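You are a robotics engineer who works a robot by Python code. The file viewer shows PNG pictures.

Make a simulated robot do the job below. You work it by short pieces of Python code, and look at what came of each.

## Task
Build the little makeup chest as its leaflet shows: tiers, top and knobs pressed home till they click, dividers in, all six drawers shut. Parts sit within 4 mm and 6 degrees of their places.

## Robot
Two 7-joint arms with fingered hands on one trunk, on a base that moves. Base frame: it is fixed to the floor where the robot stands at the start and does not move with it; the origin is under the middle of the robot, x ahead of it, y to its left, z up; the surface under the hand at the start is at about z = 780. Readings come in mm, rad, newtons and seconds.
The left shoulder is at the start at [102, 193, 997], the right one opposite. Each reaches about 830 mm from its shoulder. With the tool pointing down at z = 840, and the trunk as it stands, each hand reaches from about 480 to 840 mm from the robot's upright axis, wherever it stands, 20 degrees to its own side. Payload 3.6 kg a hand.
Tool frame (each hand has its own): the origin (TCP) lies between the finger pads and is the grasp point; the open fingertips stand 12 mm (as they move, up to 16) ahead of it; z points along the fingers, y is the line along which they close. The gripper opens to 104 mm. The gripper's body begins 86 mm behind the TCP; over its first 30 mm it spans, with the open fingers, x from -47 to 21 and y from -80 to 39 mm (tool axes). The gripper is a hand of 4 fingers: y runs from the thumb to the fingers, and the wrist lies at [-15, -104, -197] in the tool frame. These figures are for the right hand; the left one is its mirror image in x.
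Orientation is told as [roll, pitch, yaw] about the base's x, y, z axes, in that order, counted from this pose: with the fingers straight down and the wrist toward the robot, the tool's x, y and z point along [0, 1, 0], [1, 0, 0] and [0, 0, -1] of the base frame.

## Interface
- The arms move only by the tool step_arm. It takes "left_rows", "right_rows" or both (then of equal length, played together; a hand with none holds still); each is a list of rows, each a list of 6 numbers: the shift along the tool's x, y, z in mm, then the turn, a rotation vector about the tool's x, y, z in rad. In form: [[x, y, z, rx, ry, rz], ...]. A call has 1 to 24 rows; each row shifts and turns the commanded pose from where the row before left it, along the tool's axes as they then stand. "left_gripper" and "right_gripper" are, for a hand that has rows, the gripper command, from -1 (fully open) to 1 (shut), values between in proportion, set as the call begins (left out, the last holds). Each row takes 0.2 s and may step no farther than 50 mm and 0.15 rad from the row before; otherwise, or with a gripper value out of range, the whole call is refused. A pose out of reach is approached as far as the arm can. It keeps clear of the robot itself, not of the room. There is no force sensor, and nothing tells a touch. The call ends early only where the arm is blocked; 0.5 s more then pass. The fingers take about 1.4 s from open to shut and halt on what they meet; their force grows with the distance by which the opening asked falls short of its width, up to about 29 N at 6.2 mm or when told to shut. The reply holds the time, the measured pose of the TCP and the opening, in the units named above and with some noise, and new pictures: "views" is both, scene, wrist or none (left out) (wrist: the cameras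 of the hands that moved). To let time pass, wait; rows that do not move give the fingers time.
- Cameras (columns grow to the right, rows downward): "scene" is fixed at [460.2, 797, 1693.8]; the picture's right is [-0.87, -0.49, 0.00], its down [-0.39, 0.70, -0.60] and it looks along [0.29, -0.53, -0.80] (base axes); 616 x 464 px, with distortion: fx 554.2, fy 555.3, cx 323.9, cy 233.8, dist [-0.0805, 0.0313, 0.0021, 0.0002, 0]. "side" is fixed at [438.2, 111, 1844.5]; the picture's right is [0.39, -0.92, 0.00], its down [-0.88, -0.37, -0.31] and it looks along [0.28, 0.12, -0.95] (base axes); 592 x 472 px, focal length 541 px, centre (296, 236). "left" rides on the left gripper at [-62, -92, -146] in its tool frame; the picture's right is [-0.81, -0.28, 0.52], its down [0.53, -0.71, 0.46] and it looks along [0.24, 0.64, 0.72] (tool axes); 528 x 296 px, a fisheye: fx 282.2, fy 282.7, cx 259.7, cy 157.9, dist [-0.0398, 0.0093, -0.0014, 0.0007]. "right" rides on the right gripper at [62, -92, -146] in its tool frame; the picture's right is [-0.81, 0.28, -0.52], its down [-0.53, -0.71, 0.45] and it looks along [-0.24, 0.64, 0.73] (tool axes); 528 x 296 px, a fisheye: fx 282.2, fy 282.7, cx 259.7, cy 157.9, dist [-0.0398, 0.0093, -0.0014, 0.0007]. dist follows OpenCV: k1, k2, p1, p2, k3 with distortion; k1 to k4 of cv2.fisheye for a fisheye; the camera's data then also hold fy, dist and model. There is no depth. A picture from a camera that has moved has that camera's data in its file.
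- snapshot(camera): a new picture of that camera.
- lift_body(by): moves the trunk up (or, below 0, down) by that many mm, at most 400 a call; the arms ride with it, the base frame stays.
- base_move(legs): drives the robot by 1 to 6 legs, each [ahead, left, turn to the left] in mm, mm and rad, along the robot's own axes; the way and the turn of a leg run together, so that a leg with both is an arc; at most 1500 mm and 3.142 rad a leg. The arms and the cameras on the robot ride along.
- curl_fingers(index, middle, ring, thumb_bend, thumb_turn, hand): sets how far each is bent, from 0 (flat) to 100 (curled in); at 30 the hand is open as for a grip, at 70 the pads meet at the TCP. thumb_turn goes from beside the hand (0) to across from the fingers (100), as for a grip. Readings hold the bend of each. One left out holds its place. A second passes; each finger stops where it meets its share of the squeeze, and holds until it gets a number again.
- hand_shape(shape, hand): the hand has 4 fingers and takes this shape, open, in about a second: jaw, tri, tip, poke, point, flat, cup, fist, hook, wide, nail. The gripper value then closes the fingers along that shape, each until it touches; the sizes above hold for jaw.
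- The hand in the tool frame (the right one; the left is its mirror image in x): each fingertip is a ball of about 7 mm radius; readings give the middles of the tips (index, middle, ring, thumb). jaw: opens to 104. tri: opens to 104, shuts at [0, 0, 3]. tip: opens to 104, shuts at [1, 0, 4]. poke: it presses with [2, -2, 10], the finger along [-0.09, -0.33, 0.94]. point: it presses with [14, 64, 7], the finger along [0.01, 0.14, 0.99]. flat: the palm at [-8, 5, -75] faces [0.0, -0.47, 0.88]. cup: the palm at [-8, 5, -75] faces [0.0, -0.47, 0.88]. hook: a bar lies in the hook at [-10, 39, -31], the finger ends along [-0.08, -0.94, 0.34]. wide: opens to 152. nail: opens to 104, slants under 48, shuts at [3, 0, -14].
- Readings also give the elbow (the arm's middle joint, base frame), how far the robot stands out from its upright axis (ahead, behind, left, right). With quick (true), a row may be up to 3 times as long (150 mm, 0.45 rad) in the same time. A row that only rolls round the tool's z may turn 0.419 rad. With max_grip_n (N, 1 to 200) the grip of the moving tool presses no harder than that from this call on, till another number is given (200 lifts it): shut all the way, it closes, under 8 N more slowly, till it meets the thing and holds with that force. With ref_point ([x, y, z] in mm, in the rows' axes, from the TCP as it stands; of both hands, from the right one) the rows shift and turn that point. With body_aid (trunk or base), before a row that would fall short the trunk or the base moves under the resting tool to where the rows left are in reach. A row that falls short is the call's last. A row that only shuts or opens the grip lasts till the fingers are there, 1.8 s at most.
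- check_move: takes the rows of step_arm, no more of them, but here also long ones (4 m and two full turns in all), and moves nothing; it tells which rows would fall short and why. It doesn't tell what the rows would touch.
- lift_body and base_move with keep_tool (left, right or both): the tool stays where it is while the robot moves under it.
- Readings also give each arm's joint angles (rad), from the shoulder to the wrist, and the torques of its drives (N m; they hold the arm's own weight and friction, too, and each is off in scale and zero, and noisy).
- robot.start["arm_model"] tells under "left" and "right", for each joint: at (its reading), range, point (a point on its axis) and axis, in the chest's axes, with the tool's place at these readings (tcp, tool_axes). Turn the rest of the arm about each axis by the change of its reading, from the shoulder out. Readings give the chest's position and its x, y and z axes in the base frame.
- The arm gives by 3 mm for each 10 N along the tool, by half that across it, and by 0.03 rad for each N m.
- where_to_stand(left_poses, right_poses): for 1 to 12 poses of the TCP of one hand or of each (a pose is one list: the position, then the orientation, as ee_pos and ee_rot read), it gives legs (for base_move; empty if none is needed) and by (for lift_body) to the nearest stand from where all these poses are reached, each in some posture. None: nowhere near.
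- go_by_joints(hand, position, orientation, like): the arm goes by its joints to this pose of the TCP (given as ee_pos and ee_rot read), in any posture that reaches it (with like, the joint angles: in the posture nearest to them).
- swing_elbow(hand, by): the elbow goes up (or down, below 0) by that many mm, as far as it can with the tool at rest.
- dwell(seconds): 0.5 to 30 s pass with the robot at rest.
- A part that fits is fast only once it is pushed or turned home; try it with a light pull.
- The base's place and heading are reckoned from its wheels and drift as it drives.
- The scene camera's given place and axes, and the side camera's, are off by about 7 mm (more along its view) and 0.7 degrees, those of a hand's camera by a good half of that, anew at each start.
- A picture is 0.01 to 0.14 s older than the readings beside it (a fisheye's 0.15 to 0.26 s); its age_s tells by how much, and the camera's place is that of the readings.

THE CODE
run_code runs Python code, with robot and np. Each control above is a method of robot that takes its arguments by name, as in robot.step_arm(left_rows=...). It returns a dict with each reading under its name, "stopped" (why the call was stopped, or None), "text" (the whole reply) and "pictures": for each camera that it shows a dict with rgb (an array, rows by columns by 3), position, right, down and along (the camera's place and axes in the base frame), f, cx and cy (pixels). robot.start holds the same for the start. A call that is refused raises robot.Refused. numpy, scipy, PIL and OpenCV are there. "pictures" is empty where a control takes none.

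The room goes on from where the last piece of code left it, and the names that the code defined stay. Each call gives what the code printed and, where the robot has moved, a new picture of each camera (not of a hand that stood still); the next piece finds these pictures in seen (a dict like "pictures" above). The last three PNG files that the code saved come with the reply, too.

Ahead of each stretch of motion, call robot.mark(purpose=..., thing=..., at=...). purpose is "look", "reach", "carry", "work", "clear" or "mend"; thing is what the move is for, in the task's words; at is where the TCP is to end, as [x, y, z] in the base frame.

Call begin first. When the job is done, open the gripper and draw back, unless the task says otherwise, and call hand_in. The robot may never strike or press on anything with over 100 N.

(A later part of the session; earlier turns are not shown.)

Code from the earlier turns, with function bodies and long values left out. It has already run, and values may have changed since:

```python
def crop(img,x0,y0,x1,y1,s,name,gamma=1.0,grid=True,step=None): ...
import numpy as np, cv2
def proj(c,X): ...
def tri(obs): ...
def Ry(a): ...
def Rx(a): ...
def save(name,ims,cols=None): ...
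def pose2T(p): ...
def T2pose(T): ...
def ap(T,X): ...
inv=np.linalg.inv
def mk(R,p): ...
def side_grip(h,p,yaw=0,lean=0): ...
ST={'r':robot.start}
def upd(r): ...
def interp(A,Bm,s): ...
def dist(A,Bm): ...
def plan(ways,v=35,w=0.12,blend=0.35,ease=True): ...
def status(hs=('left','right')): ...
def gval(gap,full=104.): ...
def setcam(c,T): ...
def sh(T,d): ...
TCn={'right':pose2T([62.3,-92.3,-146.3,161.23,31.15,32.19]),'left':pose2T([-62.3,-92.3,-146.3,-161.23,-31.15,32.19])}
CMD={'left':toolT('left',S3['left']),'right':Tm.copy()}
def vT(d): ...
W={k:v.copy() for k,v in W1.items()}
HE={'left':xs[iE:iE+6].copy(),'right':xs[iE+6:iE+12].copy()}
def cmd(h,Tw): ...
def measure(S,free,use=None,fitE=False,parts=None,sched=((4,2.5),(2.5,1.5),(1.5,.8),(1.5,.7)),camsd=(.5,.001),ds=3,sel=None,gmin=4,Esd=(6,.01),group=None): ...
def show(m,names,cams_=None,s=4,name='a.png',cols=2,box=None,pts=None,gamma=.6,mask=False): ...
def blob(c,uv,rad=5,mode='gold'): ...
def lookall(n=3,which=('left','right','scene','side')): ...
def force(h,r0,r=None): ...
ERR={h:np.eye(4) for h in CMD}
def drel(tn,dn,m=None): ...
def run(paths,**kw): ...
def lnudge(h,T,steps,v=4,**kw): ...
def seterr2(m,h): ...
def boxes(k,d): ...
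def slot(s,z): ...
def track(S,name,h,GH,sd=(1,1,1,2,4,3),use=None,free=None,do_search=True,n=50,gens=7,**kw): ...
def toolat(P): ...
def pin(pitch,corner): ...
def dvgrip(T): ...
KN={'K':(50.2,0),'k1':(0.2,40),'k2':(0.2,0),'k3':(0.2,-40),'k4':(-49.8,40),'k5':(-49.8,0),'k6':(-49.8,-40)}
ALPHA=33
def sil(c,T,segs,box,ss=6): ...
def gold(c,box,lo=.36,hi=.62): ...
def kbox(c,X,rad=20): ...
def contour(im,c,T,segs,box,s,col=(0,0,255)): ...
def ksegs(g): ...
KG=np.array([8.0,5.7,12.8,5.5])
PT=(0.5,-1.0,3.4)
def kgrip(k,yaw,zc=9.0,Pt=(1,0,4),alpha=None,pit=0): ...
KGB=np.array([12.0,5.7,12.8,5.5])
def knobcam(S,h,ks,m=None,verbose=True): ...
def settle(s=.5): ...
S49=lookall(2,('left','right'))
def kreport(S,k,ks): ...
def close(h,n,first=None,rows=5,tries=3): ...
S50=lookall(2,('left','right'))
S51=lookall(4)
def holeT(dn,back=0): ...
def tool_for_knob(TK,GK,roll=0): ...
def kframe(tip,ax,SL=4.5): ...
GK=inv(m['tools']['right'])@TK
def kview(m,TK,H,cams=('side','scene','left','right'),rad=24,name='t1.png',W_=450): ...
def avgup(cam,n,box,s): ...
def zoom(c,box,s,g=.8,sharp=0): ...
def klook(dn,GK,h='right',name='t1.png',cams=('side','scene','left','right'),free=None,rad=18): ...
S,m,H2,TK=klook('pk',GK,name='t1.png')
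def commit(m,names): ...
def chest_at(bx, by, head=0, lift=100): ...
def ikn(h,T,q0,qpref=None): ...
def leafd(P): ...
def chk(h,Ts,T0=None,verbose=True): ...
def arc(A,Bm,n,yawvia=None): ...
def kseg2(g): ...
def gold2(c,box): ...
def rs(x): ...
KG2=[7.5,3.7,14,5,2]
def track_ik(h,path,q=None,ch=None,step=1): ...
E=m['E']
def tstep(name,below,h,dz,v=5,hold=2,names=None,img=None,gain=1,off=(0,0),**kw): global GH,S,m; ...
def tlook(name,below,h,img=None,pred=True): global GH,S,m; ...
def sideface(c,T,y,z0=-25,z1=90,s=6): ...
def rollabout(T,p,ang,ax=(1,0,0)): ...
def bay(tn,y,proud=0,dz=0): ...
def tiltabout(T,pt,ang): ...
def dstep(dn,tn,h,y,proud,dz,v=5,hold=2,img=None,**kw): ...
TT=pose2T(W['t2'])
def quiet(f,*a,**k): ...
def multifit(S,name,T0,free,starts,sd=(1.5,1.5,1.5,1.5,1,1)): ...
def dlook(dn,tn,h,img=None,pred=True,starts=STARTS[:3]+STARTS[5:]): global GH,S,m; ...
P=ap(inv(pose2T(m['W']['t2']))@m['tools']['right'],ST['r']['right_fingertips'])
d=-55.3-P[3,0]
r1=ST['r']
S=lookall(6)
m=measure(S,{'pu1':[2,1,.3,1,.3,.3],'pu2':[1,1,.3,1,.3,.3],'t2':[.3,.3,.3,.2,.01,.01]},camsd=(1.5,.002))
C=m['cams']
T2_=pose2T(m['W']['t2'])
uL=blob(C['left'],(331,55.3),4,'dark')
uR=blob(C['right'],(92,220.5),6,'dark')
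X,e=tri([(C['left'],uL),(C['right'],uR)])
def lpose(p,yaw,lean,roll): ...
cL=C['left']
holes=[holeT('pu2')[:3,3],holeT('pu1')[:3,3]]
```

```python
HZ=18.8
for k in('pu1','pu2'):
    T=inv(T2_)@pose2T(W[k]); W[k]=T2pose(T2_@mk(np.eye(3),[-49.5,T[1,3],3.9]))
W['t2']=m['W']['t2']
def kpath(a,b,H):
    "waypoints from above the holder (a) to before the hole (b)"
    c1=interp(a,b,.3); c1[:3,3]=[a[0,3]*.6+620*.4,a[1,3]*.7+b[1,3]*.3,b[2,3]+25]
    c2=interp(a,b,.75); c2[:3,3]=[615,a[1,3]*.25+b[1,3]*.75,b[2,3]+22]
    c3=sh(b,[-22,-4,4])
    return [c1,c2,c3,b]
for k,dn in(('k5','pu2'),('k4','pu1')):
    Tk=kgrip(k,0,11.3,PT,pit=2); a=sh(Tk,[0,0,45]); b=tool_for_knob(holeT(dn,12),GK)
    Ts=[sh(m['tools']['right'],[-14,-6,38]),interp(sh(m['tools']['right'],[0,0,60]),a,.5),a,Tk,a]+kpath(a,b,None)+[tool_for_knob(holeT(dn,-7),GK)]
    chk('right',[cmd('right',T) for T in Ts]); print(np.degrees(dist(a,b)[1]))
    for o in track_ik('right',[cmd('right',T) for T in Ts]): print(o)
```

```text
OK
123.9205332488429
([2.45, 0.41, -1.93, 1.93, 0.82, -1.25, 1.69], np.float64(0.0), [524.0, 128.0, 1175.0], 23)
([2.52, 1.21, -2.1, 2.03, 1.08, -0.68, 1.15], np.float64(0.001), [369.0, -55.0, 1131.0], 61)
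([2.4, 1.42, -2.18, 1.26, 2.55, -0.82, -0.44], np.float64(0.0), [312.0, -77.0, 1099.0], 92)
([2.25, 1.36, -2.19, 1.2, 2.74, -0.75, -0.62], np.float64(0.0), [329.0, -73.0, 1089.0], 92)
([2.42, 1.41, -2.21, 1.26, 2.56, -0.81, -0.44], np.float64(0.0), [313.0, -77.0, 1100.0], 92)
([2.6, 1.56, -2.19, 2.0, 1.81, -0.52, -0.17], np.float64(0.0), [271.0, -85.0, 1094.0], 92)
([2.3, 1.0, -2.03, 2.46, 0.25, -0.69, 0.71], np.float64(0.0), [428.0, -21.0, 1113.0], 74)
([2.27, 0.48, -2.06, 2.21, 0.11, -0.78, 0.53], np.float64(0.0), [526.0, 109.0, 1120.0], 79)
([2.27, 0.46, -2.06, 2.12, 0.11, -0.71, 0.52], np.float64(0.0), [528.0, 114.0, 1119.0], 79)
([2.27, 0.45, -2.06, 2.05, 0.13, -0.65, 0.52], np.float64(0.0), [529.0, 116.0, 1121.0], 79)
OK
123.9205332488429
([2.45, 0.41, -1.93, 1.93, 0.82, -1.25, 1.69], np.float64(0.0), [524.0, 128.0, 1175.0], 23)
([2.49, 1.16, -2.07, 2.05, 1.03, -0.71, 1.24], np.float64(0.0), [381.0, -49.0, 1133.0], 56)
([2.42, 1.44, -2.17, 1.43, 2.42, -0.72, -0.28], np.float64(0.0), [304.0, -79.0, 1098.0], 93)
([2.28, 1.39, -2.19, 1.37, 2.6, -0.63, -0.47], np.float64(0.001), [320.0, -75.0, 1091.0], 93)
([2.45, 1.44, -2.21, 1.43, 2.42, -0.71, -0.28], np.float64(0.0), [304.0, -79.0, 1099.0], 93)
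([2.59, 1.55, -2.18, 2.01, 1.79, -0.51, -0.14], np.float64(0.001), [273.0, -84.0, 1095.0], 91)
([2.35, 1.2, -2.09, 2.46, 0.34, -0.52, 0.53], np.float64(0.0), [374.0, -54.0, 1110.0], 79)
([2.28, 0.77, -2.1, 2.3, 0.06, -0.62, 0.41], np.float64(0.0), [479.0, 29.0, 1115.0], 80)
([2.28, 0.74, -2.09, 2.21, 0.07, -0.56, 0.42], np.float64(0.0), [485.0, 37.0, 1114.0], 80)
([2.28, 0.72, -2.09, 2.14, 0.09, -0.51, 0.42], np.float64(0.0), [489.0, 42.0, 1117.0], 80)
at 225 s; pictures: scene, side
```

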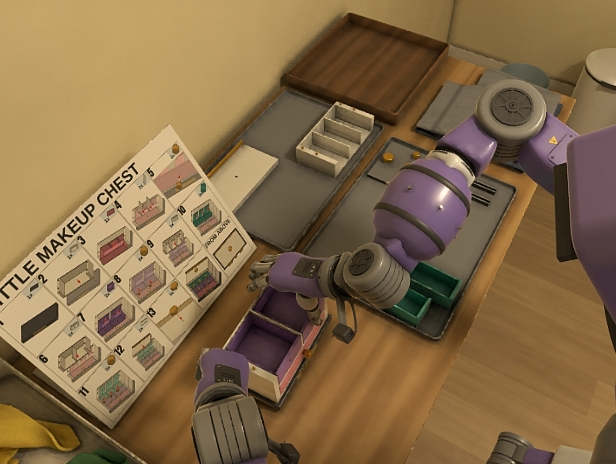

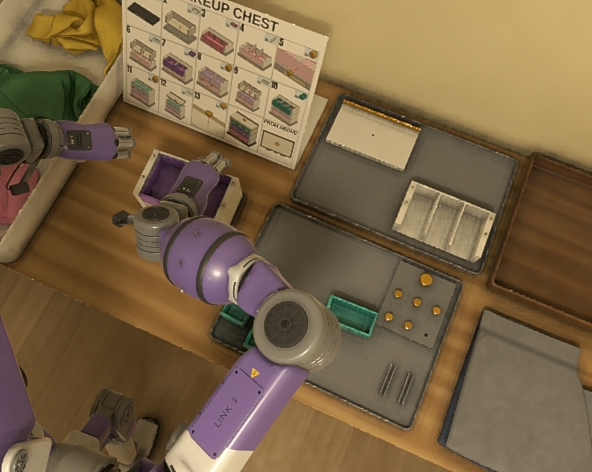

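```python
KCUR='k5'; Tk=kgrip(KCUR,0,11.3,PT,pit=2)
robot.mark(purpose='reach',thing='small knob for the left purple drawer',at=list((inv(E)@Tk)[:3,3]))
a=sh(CMD['right'],[-16,-6,36]); b=cmd('right',sh(Tk,[0,0,48])); c_=interp(a,b,.4); c_[2,3]=a[2,3]; d_=interp(a,b,.82); d_[2,3]=b[2,3]+28
Lq=cmd('left',lpose((742,610,905),25,25,-12))
p=plan({'right':[a,c_,d_,b],'left':[CMD['left']]+[interp(CMD['left'],Lq,s_) for s_ in(.4,.8,1)]},v=[20,46,46,35],w=.14,blend=.5)
r=run(p); r=upd(robot.hand_shape(shape='tip',hand='right')); status(['right'])
```

```text
t228.1 right pos [675.9 -35.3 856.8] err [0.17 1.3  3.96] [-0.21  0.4  -0.06] gap 98.9 q [2.29, 1.44, -2.0, 1.28, 2.45, -0.84, -0.36] elb [305.7, -80.0, 1091.5]
t228.1 left pos [742.3 613.3 904.8] err [ 0.39 -2.04 -1.51] [ 0.03 -0.1   0.16] gap 36.2 q [1.43, 0.95, -0.68, 1.82, 1.36, -1.03, -0.59] elb [395.9, 854.1, 985.2]
t229.0 right pos [676.2 -35.1 856.8] err [0.47 1.5  3.96] [-0.21  0.4  -0.12] gap 93.2 q [2.29, 1.44, -2.0, 1.29, 2.45, -0.84, -0.36] elb [306.8, -80.0, 1094.1]
at 229 s; pictures: scene, right, left, side
```

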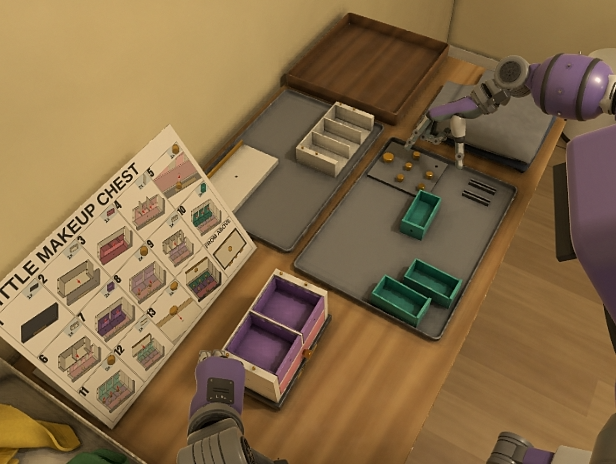

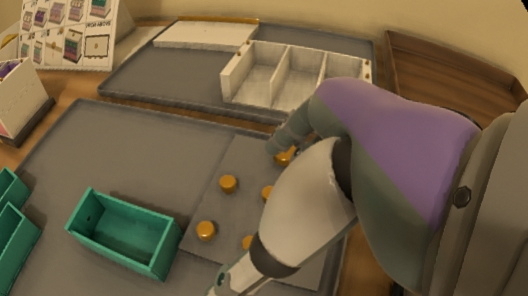

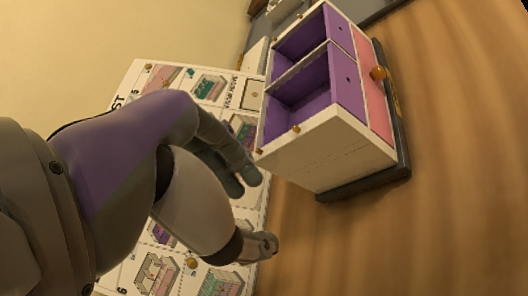

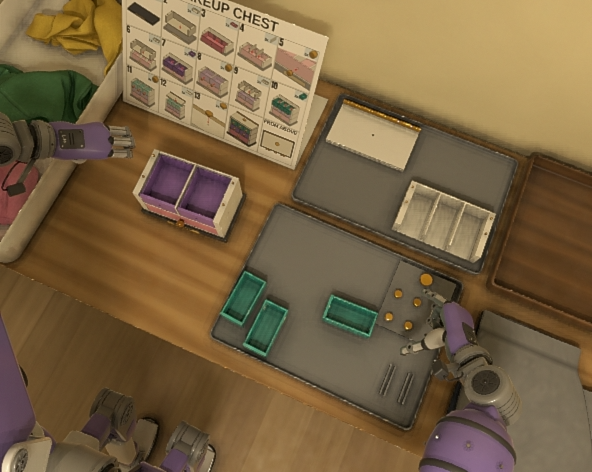

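```python
S=lookall(6); m=measure(S,{'hold':[1,1,.1,.5,.05,.05]},camsd=(1.5,.002)); W['hold']=m['W']['hold']; seterr2(m,'left')
KLEFT=['K','k1','k2','k3','k4','k5']
Tt=kreport(S,KCUR,KLEFT); print(ap(inv(mk(np.eye(3),ap(pose2T(W['hold']),[*KN[KCUR],0])))@m['tools']['right'],PT))
c=setcam(S['right'],Tt@TCn['right']@vT(HE['right'])); b_=(60,20,340,296); im=crop(c,*b_,3,None,.7)
for k in KLEFT: contour(im,c,pose2T(W['hold'])@mk(np.eye(3),[*KN[k],0]),ksegs(KGB if k=='K' else KG),b_,3)
save('t2.png',[im])
```

```text
n 10929 med 0.19
hold [721.14 -37.99 792.3   -1.84   0.     0.  ] d [-0.04 -0.07  0.01 -0.06  0.    0.  ] sd [0.15 0.15 0.09 0.15 0.05 0.05]
cams {'left': [0.66, 1.03, -1.06, -0.05, 0.03, -0.06], 'right': [0.84, -1.29, 0.2, -0.06, -0.04, 0.0], 'scene': [0.19, -0.18, 0.32, 0.0, -0.0, 0.0], 'side': [0.12, -0.04, 0.1, 0.0, -0.0, 0.02]} E [0. 0. 0.]
n 1906 med 0.202
cams {'right': [0.8, -1.24, 0.2, -0.05, -0.04, 0.01]} E [ 0. -0.  0.]
knobcam [ 0.19 -0.32 -0.35 -0.15  0.03 -0.12]
  pinch [ 0.29  0.85 62.09] ee [ 0.48 -0.2  61.95] fk [ 0.04  1.57 62.69] cam [-0.77  1.51 61.13]
  tips [[58.59833252930965, -0.7851302101150013, 61.449151601276235], [-57.33112058712204, 0.39494804404775263, 65.40127956468099]]
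[ 0.33  1.09 61.71]
at 242 s; pictures: t2.png
```

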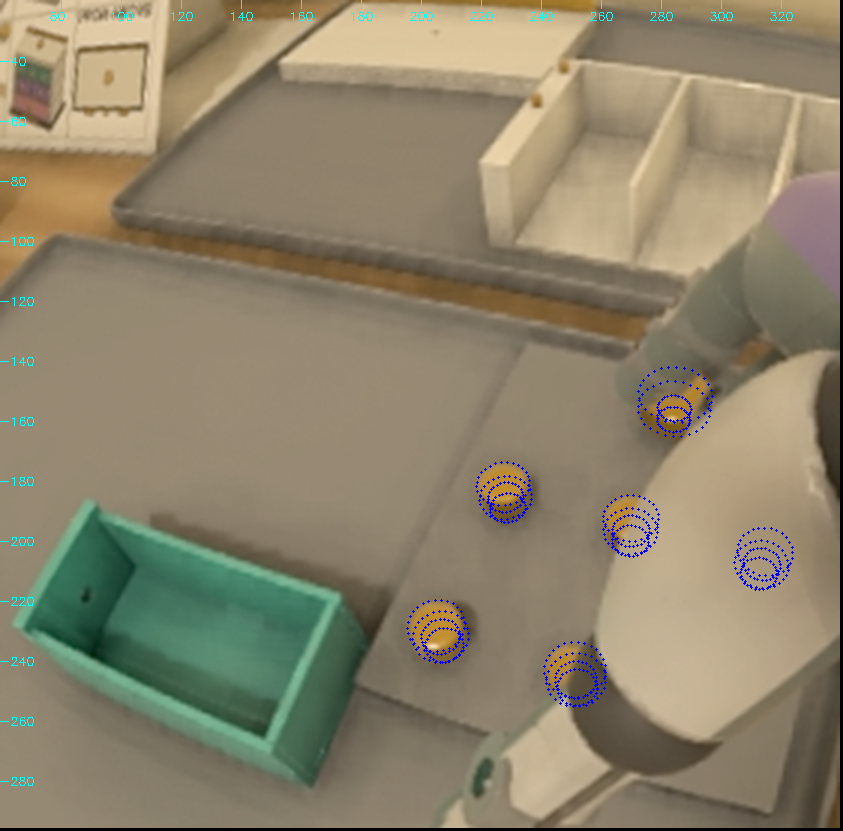

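```python
ERR['right']=inv(E@CMD['right'])@Tt
Tk=kgrip(KCUR,0,11.8,PT,pit=2); r0=ST['r']
p=plan({'right':[cmd('right',sh(Tk,[0,0,20])),cmd('right',Tk)]},v=[7,6],blend=.3); r=run(p,grip={'right':gval(28)},hold=2); print(force('right',r0),r['right_fingertips'])
S=lookall(5,('right',)); Tt=kreport(S,KCUR,[k for k in KLEFT if k!=KCUR])
```

```text
t247.1 right pos [673.7 -36.3 805.5] err [-1.78  1.14  2.97] [-0.35  0.02  0.01] gap 27.5 q [2.1, 1.38, -1.99, 1.2, 2.65, -0.77, -0.57] elb [324.5, -73.0, 1081.0]
[-3.72 -2.49  3.26] [[0.0, 21.2, 4.1], [-9.2, -3.8, -46.6], [-25.3, -7.0, -55.4], [-0.6, -21.6, 2.8]]
n 1440 med 0.197
cams {'right': [-0.95, 0.47, 0.7, -0.03, -0.1, 0.07]} E [-0.  0. -0.]
knobcam [ 0.25 -0.17 -0.06 -0.14 -0.08 -0.02]
  pinch [-0.64 -1.41  9.87] ee [-2.01 -1.39 10.64] fk [-1.05 -1.14 10.72] cam [-0.31 -2.49 10.62]
  tips [[21.52396576550197, -1.3933983971430202, 8.307206738174905], [-21.22787059681568, -2.7013642093069086, 10.41901001590353]]
at 247 s; pictures: scene, right, side
```

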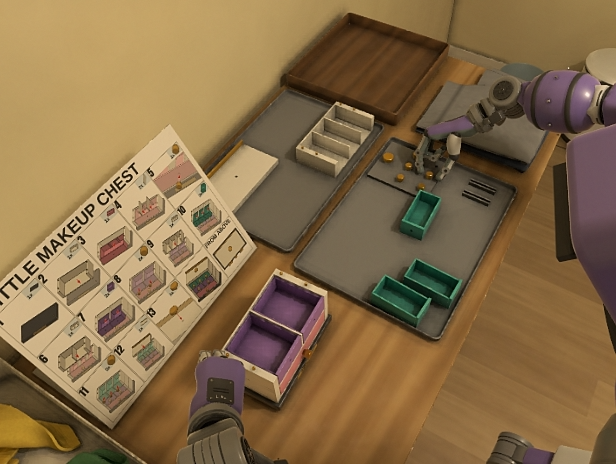

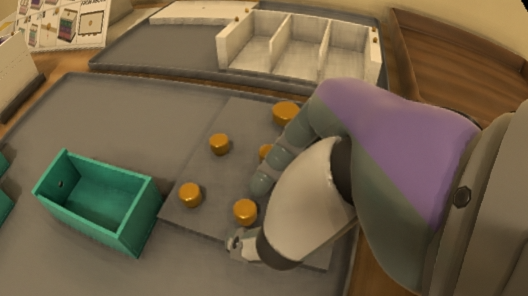

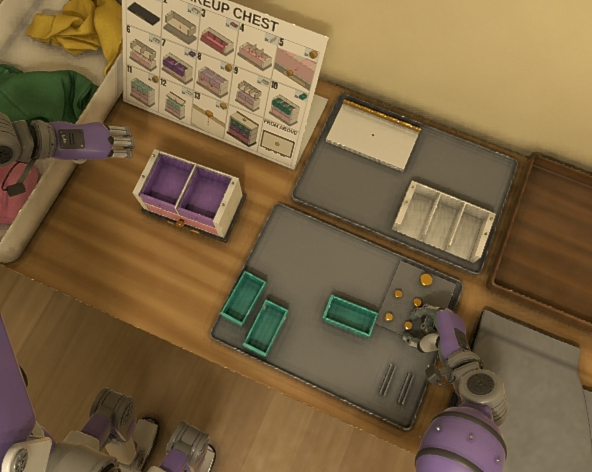

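```python
Tt=kreport(S,KCUR,KLEFT)
c=setcam(S['right'],Tt@TCn['right']@vT(HE['right'])); b_=(200,160,300,270); im=crop(c,*b_,7,None,.7)
contour(im,c,pose2T(W['hold'])@mk(np.eye(3),[*KN[KCUR],0]),kseg2(KG2),b_,7)
print('first pick'); Eo=E; 
im2=crop(S49['right'],*b_,7,None,.7); im3=crop(S50['right'],*b_,7,None,.7)
print(S49['r']['right_fingertips'],S50['r']['right_fingertips'])
save('a.png',[im,im2,im3],3)
```

```text
n 1440 med 0.197
cams {'right': [-0.95, 0.47, 0.7, -0.03, -0.1, 0.07]} E [-0.  0. -0.]
knobcam [ 0.16 -0.26  0.02 -0.17 -0.05 -0.05]
  pinch [-0.56 -1.32  9.85] ee [-2.01 -1.39 10.64] fk [-1.05 -1.14 10.72] cam [-0.31 -2.49 10.62]
  tips [[21.599543584129197, -1.3088836688770553, 8.293020984129235], [-21.152198249674225, -2.6153940063299568, 10.407637004581094]]
first pick
[[0.3, 21.4, 4.7], [-8.9, -3.8, -47.5], [-25.0, -6.7, -55.0], [0.5, -22.1, 3.5]] [[1.1, 9.6, 3.6], [-8.8, -1.6, -59.5], [-24.9, -3.9, -65.7], [3.3, -12.8, 3.7]]
at 247 s; pictures: none, as the robot has not moved
```

```python
Th=pose2T(W['hold'])
r=lnudge('right',Th,[[.4,1.7,1.3]],v=2,hold=2)
S=lookall(5,('right',)); Tt=kreport(S,KCUR,KLEFT)
pp=ap(inv(mk(np.eye(3),ap(Th,[*KN[KCUR],0])))@Tt,PT)
assert abs(pp[0])<1.5 and abs(pp[1]-.3)<1 and 10.2<pp[2]<12
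r=close('right',15,rows=6)
S=lookall(5,('right',)); Tt=kreport(S,KCUR,[k for k in KLEFT if k!=KCUR])
GKn=inv(Tt)@mk(np.eye(3),ap(Th,[*KN[KCUR],0])); print(GKn[:3,3],GKn[:3,2],GK[:3,3],GK[:3,2])
save('t1.png',[crop(S['right'],*b_,7,None,.7),crop(S50['right'],*b_,7,None,.7)])
```

```text
t248.1 right pos [674.8 -35.7 806.5] err [-1.12  0.05  2.67] [-0.35  0.08  0.01] gap 28.4 q [2.1, 1.38, -1.99, 1.21, 2.64, -0.76, -0.56] elb [322.1, -76.2, 1081.0]
n 1461 med 0.203
cams {'right': [-2.06, 0.33, 1.47, -0.16, -0.06, 0.05]} E [ 0.  0. -0.]
knobcam [ 0.16 -0.33 -0.05 -0.21 -0.05 -0.04]
  pinch [-0.08  0.94 10.99] ee [-0.91 -0.8  11.64] fk [-0.02  1.09 11.86] cam [ 0.22 -1.24 12.35]
  tips [[22.076431760546207, 0.9632646026628251, 9.398051349031025], [-20.67180526780695, -0.37071663025277635, 11.565705619888167]]
gap 8.9 [[3.7, 9.8, 4.1], [-8.9, -3.0, -58.4], [-24.7, -5.4, -64.9], [-0.4, -12.9, 2.6]]
n 1459 med 0.187
cams {'right': [-2.03, 0.34, 1.49, -0.14, -0.06, 0.06]} E [ 0.  0. -0.]
knobcam [ 0.33 -0.26 -0.14 -0.2  -0.11 -0.02]
  pinch [-0.07  0.64 10.92] ee [-0.91 -1.   11.54] fk [-0.04  1.09 11.84] cam [ 0.23 -1.39 12.25]
  tips [[10.750088129056756, 3.7331573832856026, 11.72868884787912], [-11.958686061160067, -0.5799618284191199, 11.486661073923633]]
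[-5.99 -0.57 12.19] [ 0.55 -0.03 -0.84] [-5.13 -0.29 11.98] [ 0.58  0.08 -0.81]
at 250 s; pictures: scene, right, side, t1.png
```

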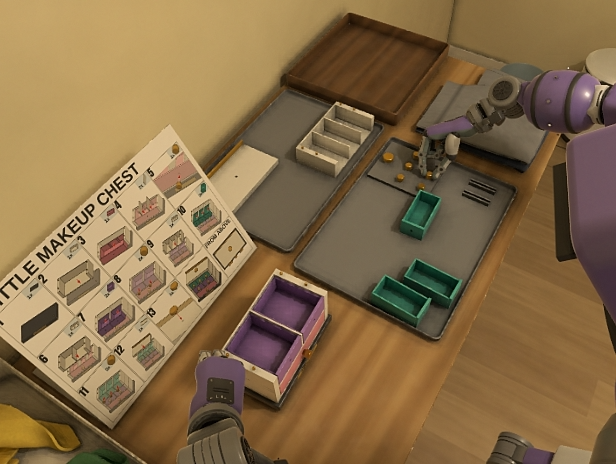

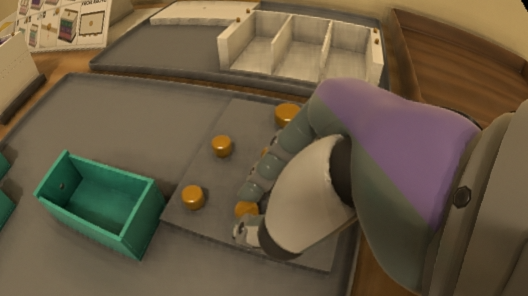

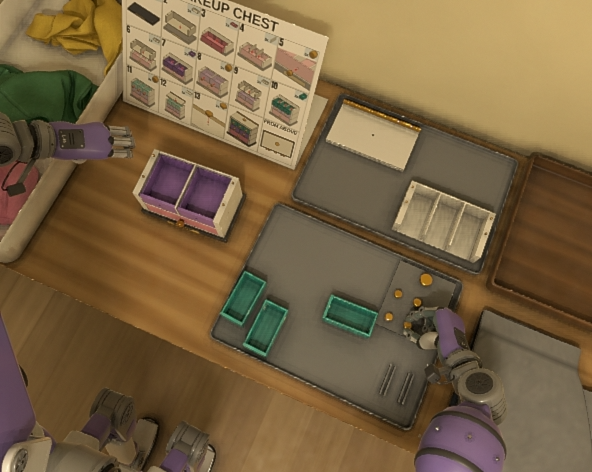

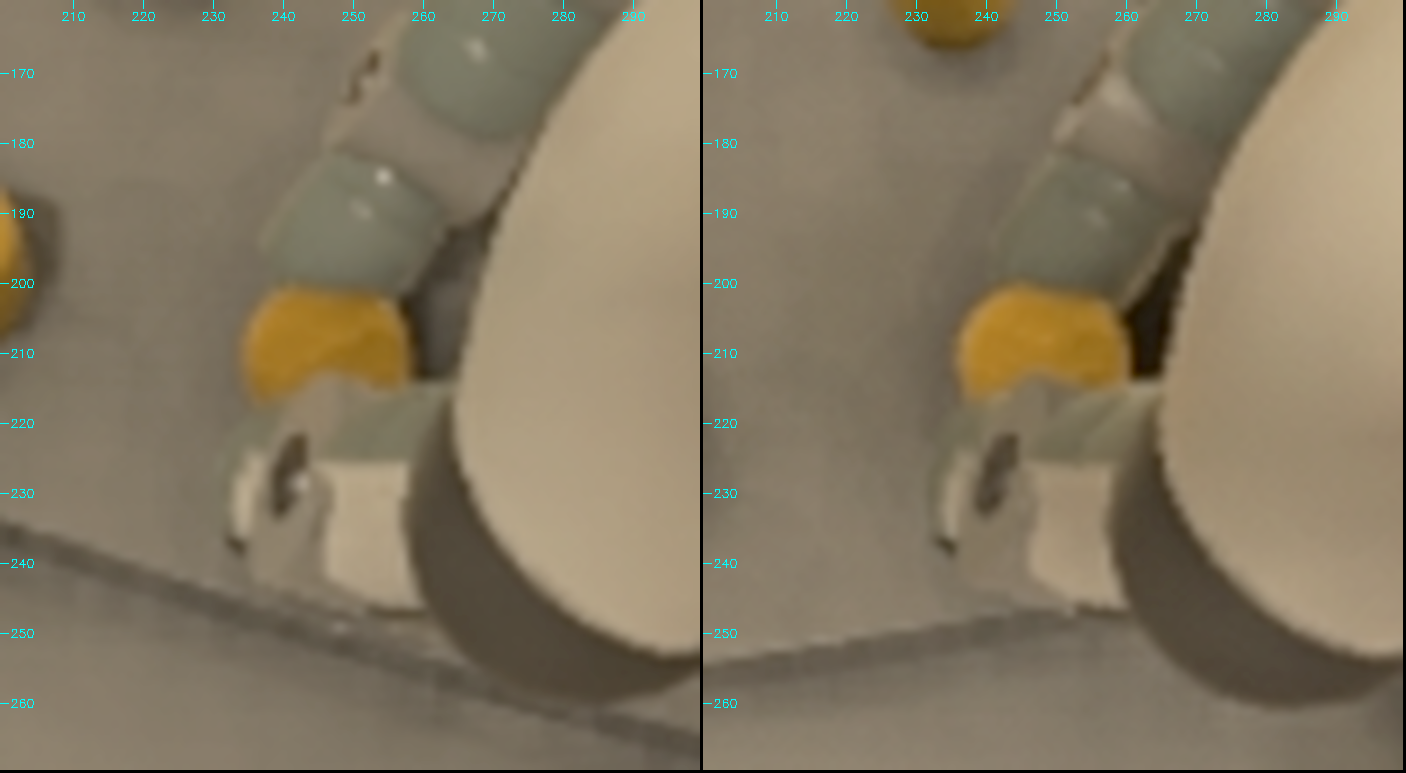

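```python
robot.mark(purpose='carry',thing='small knob to the hole of the left purple drawer',at=list((inv(E)@tool_for_knob(holeT('pu2'),GK))[:3,3]))
r=lnudge('right',Th,[[0,0,9],[0,0,42]],v=[4,14],hold=1,grip={'right':1},max_grip_n=11); print(r['right_fingertips'])
KLEFT.remove(KCUR)
S=lookall(5,('right',)); save('t2.png',[crop(S['right'],*b_,7,None,.7),crop(S51['right'],*b_,7,None,.7)])
```

```text
t251.9 right pos [675.3 -34.9 848.7] err [-0.63  0.86  2.87] [-0.35  0.08  0.01] gap 8.9 q [2.21, 1.43, -1.94, 1.27, 2.48, -0.83, -0.4] elb [309.2, -78.2, 1089.1]
[[0.8, 9.9, 4.0], [-8.9, -2.2, -58.9], [-24.6, -4.4, -66.5], [2.4, -12.8, 2.7]]
at 252 s; pictures: scene, right, side, t2.png
```

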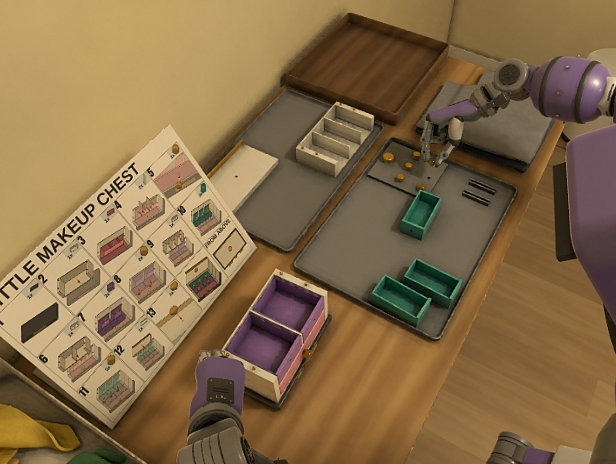

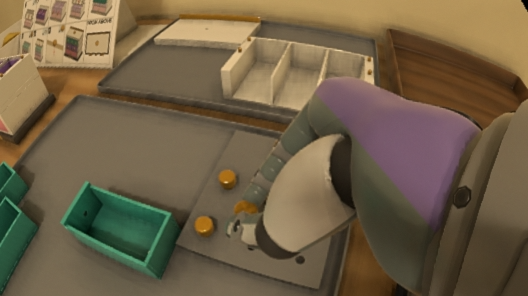

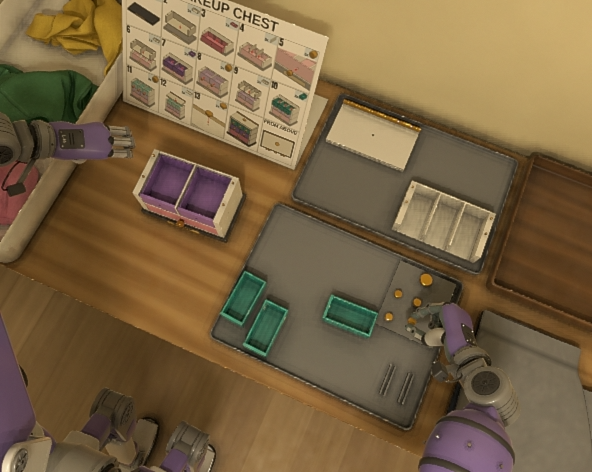

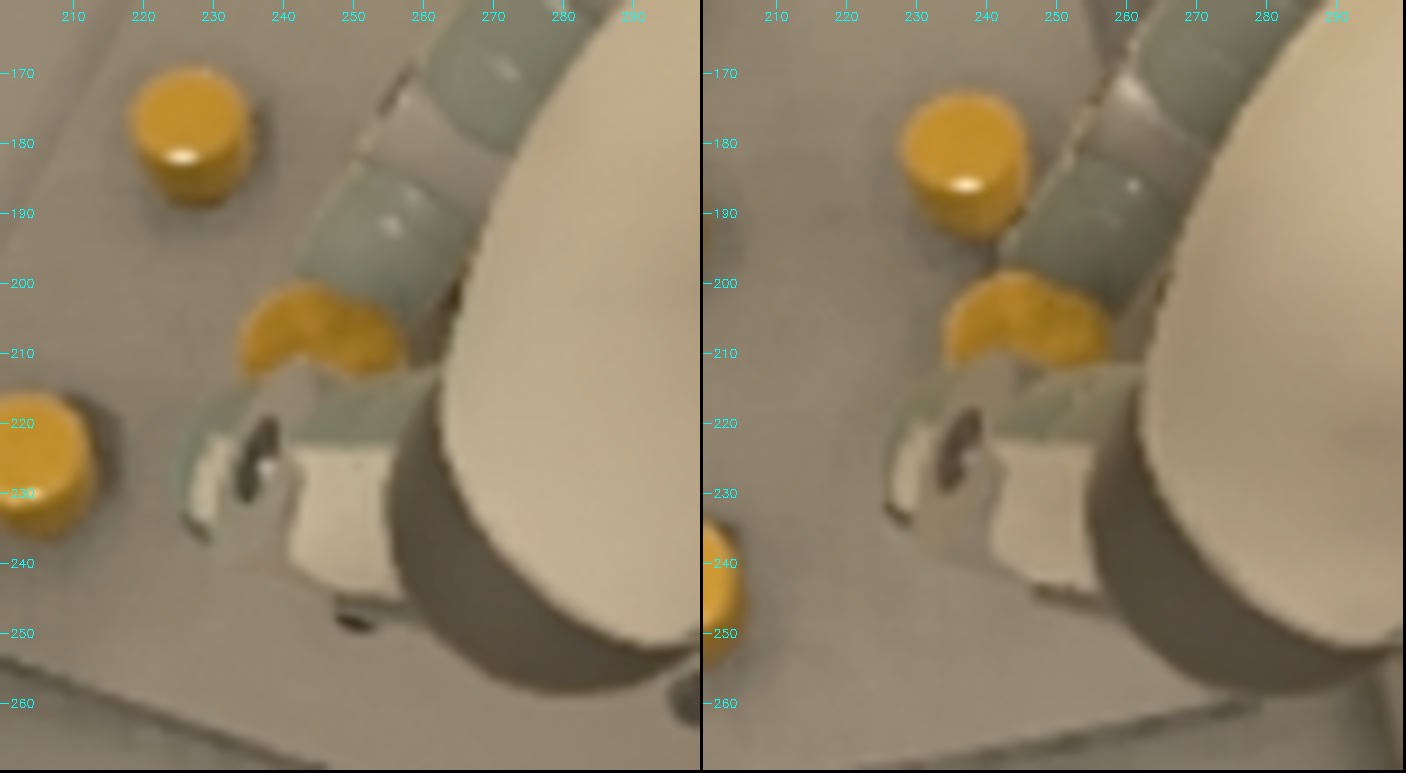

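```python
def kcarry(dn,back=14,xm=652):
    a=E@CMD['right']@ERR['right']; b=tool_for_knob(holeT(dn,back),GK)
    c1=interp(a,b,.3); c1[:3,3]=[a[0,3]-6,a[1,3]*.7+b[1,3]*.3,max(b[2,3]+10,a[2,3]+25)]
    c2=interp(a,b,.8); c2[:3,3]=[xm,a[1,3]*.25+b[1,3]*.75,b[2,3]+10]
    c3=sh(b,[-12,-12,2])
    return plan({'right':[cmd('right',T) for T in(c1,c2,c3,b)]},v=[46,46,36,10],w=.14,blend=.5)
ERR['right']=mk(np.eye(3),[1.3,-1.2,0.])
p=kcarry('pu2')
for T in p['right']: print(ap(inv(pose2T(W['t2']))@E@T@ERR['right']@GK,[0,0,-4.5]).round(),end=' ')
r=run(p,hold=2)
```

```text
[ -92. -476.  -10.] [ -90. -444.   -3.] [ -89. -411.    3.] [ -87. -379.   10.] [ -86. -347.   15.] [ -84. -316.   18.] [ -83. -286.   20.] [ -82. -256.   22.] [ -81. -226.   23.] [ -80. -196.   24.] [ -80. -165.   25.] [ -79. -134.   26.] [ -78. -102.   27.] [-76. -68.  27.] [-75. -33.  26.] [-73.   2.  25.] [-69.  26.  24.] [-62.  35.  23.] [-59.  38.  23.] t256.2 right pos [665.  500.1 869.7] err [-0.27 -0.25  0.38] [-0.05  0.36 -0.15] gap 8.6 q [2.08, 0.52, -1.84, 2.13, 0.26, -0.78, 0.22] elb [521.8, 99.4, 1068.2]
at 256 s; pictures: scene, right, side
```

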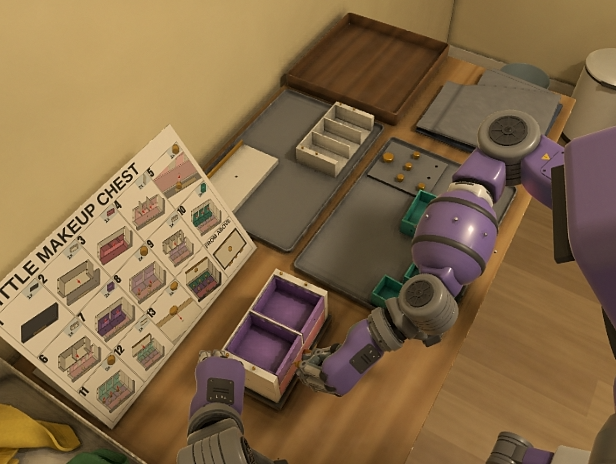

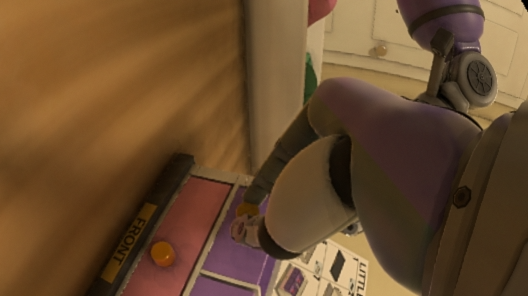

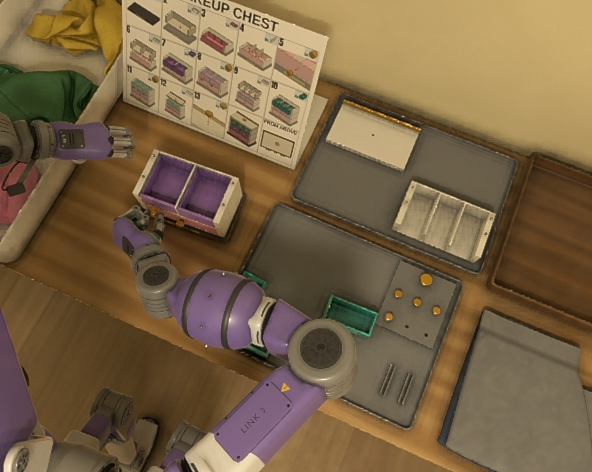

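```python
def kview(m,TK,H,cams=('side','scene','left','right'),rad=24,name='t1.png',W_=450):
    ims=[];ims2=[]
    for k in cams:
        c=m['cams'][k]; b=kbox(c,(ap(TK,[0,0,4])+H[:3,3])/2,rad); s_=max(int(W_/max(b[2]-b[0],b[3]-b[1],1)),1)
        im=crop(c,*b,s_,None,.7,step=5 if k in('side','scene') else 10); im0=im.copy(); contour(im,c,TK,[(-4.5,2,0,2),(0,5,0,5),(5,7.5,12.5,7.5)],b,s_); contour(im,c,H,[(0,2.25,0,2.25)],b,s_,(0,255,0)); ims+=[im0];ims2+=[im]
    save(name,ims+ims2,len(cams))
CH=['base','t1','pk','dv1','dv2']
def klook(dn,tn,GK,h='right',name='t1.png',cams=('side','scene','left','right'),rad=18,dsd=(1,.7,.1,.5,.1,.1)):
    global S,m,H2,TK
    S=lookall(8); m=measure(S,{dn:list(dsd),tn:[.7,.4,.05,.2,.01,.01]},camsd=(1.5,.002),group={tn:[k for k in CH if k!=dn and k!=tn]})
    H2=pose2T(m['W'][dn])@inv(pose2T(W[dn]))@holeT(dn); TK=m['tools'][h]@GK; drel(tn,dn,m); print('knob in hole frame',T2pose(inv(H2)@TK),'tip',ap(inv(H2)@TK,[0,0,-4.5])); kview(m,TK,H2,cams,rad,name)
CH=['base','t1','pk','dv1','dv2','t2','pu1','pu2']
klook('pu2','t2',GK,name='a.png',rad=22)
```

```text
n 7483 med 0.194
pu2 [691.16 497.38 846.76   2.51  -0.05   0.  ] d [ 0.19  0.22  0.06  0.1  -0.06 -0.  ] sd [0.19 0.25 0.09 0.21 0.09 0.1 ]
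t2 [741.92 461.24 842.77   2.26   0.     0.  ] d [-0.1   0.2  -0.03 -0.15  0.    0.  ] sd [0.13 0.12 0.05 0.05 0.01 0.01]
cams {'left': [0.71, 1.38, -0.7, -0.0, 0.02, -0.0], 'right': [-0.53, -0.33, -0.04, 0.05, 0.03, 0.03], 'scene': [0.16, -0.08, 0.12, 0.01, 0.0, -0.03], 'side': [0.03, -0.07, -0.08, 0.0, -0.0, 0.01]} E [-0.  0.  0.]
rel [-49.31  38.12   3.98   0.25  -0.06  -0.  ] back bottom [47.29 38.54  4.08] back top [47.26 38.54 37.08]
knob in hole frame [ 2.09  1.71 13.73 -0.02  0.52 -0.34] tip [2.05 1.68 9.23]
at 256 s; pictures: a.png
```

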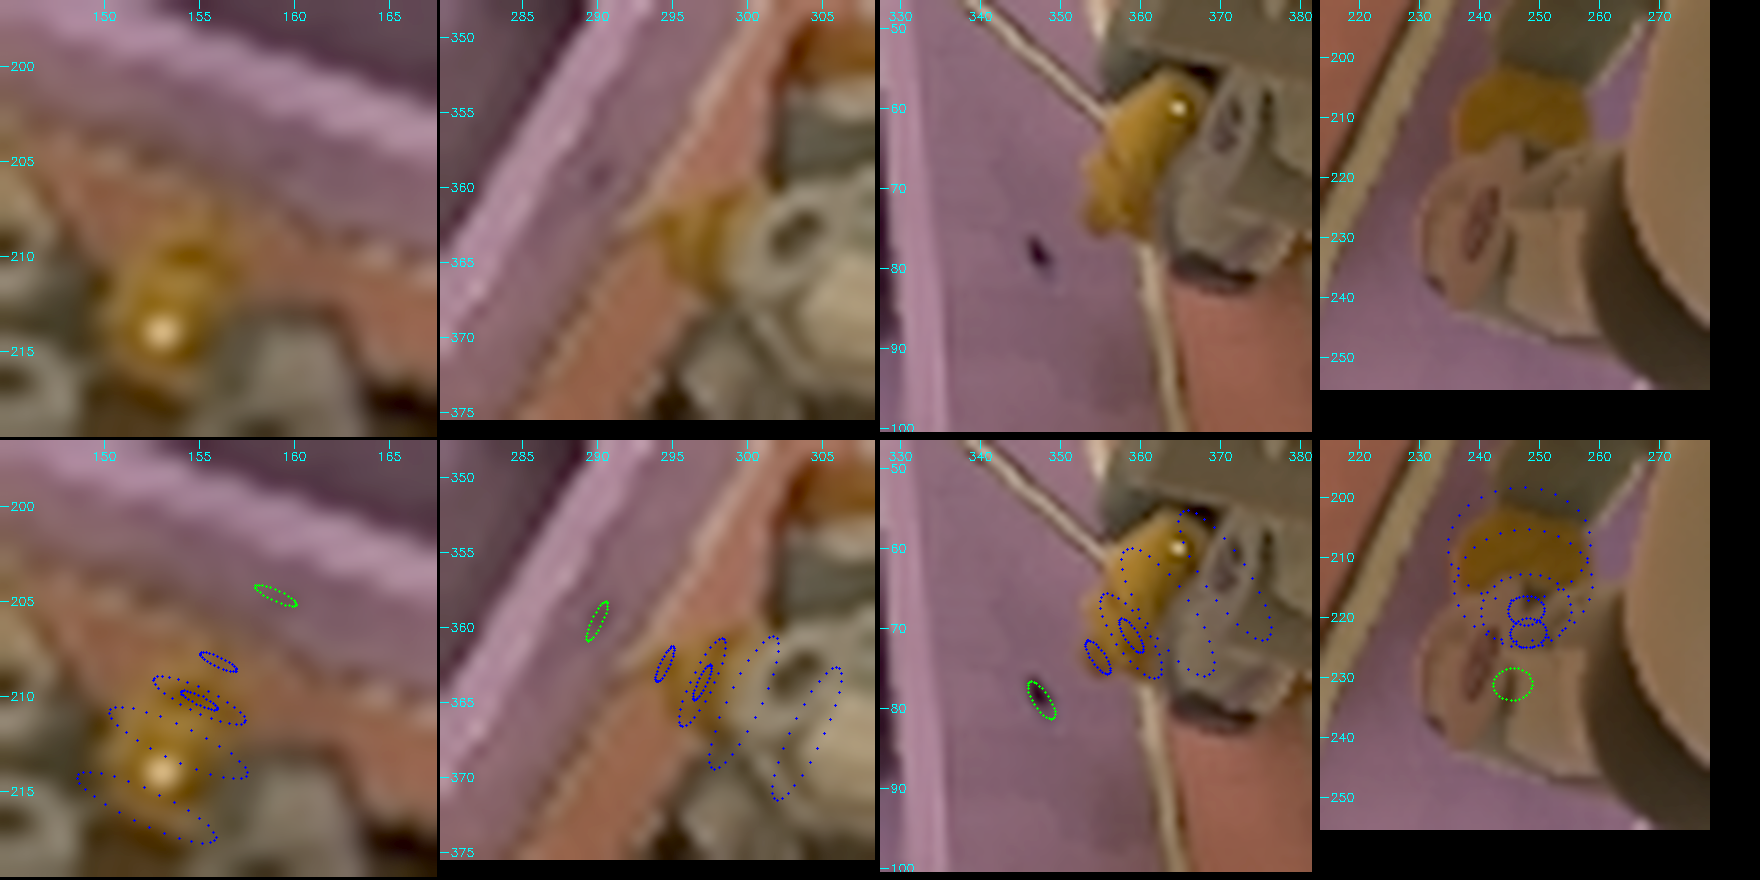

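```python
H=H2; r=lnudge('right',H,[[-1.8,-1.6,-4.5],[-2,-1.7,-7]],v=2.5,hold=2); r0=r
klook('pu2','t2',GK,name='t1.png',rad=16)
```

```text
t257.5 right pos [672.3 499.7 867.8] err [-0.05  0.7   0.48] [ 0.07  0.37 -0.27] gap 8.6 q [2.08, 0.52, -1.84, 2.11, 0.26, -0.75, 0.22] elb [522.9, 98.5, 1067.4]
n 7187 med 0.193
pu2 [691.12 497.48 846.74   2.46  -0.03   0.  ] d [ 0.16  0.31  0.04  0.05 -0.04 -0.  ] sd [0.19 0.27 0.09 0.23 0.09 0.1 ]
t2 [741.92 461.23 842.77   2.26   0.     0.  ] d [-0.1   0.19 -0.02 -0.15  0.    0.  ] sd [0.13 0.12 0.05 0.05 0.01 0.01]
cams {'left': [0.81, 1.41, -0.84, -0.02, 0.01, -0.01], 'right': [-0.41, 0.4, -0.42, 0.03, 0.02, 0.05], 'scene': [0.15, -0.09, 0.12, 0.0, 0.0, -0.03], 'side': [0.03, -0.07, -0.08, 0.0, -0.0, 0.01]} E [-0.  0.  0.]
rel [-49.33  38.23   3.97   0.2   -0.04  -0.  ] back bottom [47.27 38.56  4.03] back top [47.25 38.56 37.03]
knob in hole frame [-0.54 -0.    6.64 -0.06  0.4  -0.32] tip [-0.57 -0.03  2.14]
at 258 s; pictures: scene, right, side, t1.png
```

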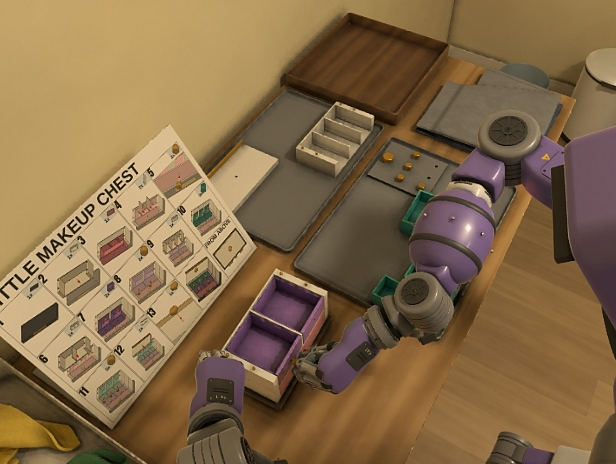

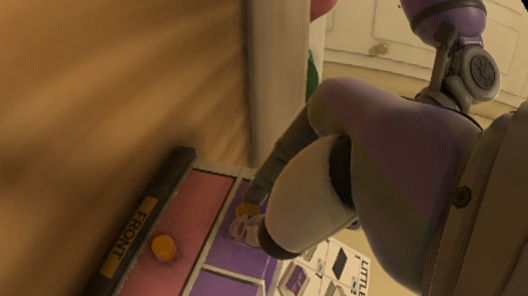

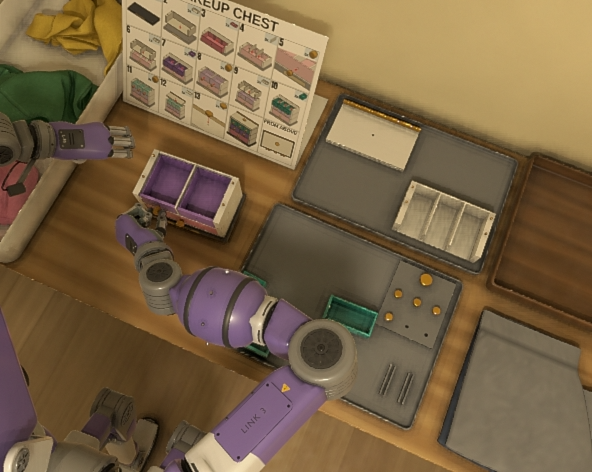

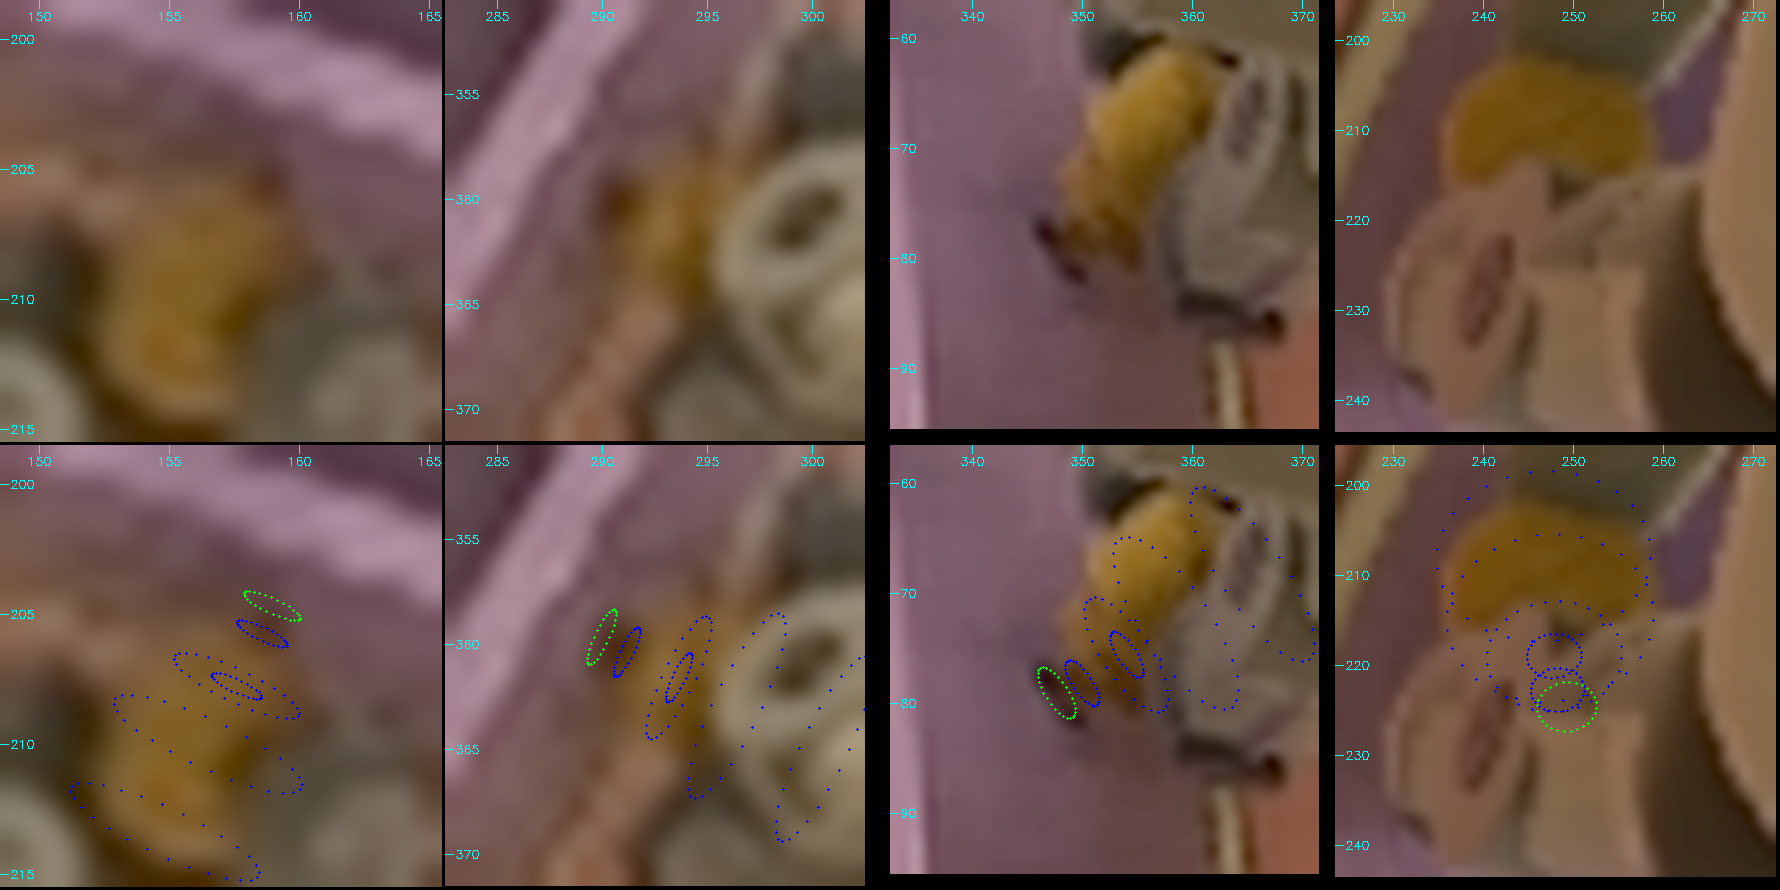

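```python
robot.mark(purpose='work',thing='press the small knob into the left purple drawer',at=list(sh(CMD['right'],[9,0,0])[:3,3]))
r=lnudge('right',H,[[0.3,0,-7]],v=1.5,hold=2); print(force('right',r0),r['right_fingertips'])
klook('pu2','t2',GK,name='t2.png',rad=16)
```

```text
t259.2 right pos [677.5 500.3 868.6] err [-1.84  0.96  0.97] [ 0.06  0.43 -0.15] gap 8.8 q [2.08, 0.51, -1.84, 2.09, 0.27, -0.73, 0.21] elb [523.8, 98.9, 1067.2]
[ 4.41  0.04 -1.77] [[0.8, 9.9, 4.0], [-8.9, -2.2, -58.9], [-24.6, -4.4, -66.5], [1.3, -13.7, 2.6]]
n 6958 med 0.19
pu2 [691.13 497.52 846.75   2.36  -0.04   0.  ] d [ 0.17  0.35  0.05 -0.04 -0.04 -0.  ] sd [0.2  0.29 0.09 0.25 0.09 0.1 ]
t2 [741.93 461.23 842.77   2.28   0.     0.  ] d [-0.1   0.19 -0.02 -0.13  0.    0.  ] sd [0.13 0.12 0.05 0.05 0.01 0.01]
cams {'left': [0.83, 1.31, -0.87, -0.02, 0.0, -0.01], 'right': [-0.35, 0.01, 0.37, 0.03, 0.05, 0.06], 'scene': [0.15, -0.1, 0.14, 0.0, 0.0, -0.03], 'side': [0.04, -0.08, -0.07, 0.0, -0.0, 0.01]} E [-0.  0.  0.]
rel [-49.32  38.28   3.97   0.09  -0.04  -0.  ] back bottom [47.28 38.43  4.04] back top [47.26 38.43 37.04]
knob in hole frame [-0.11  1.23  1.34 -0.09  0.42 -0.09] tip [-0.14  1.22 -3.16]
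at 259 s; pictures: scene, right, side, t2.png
```

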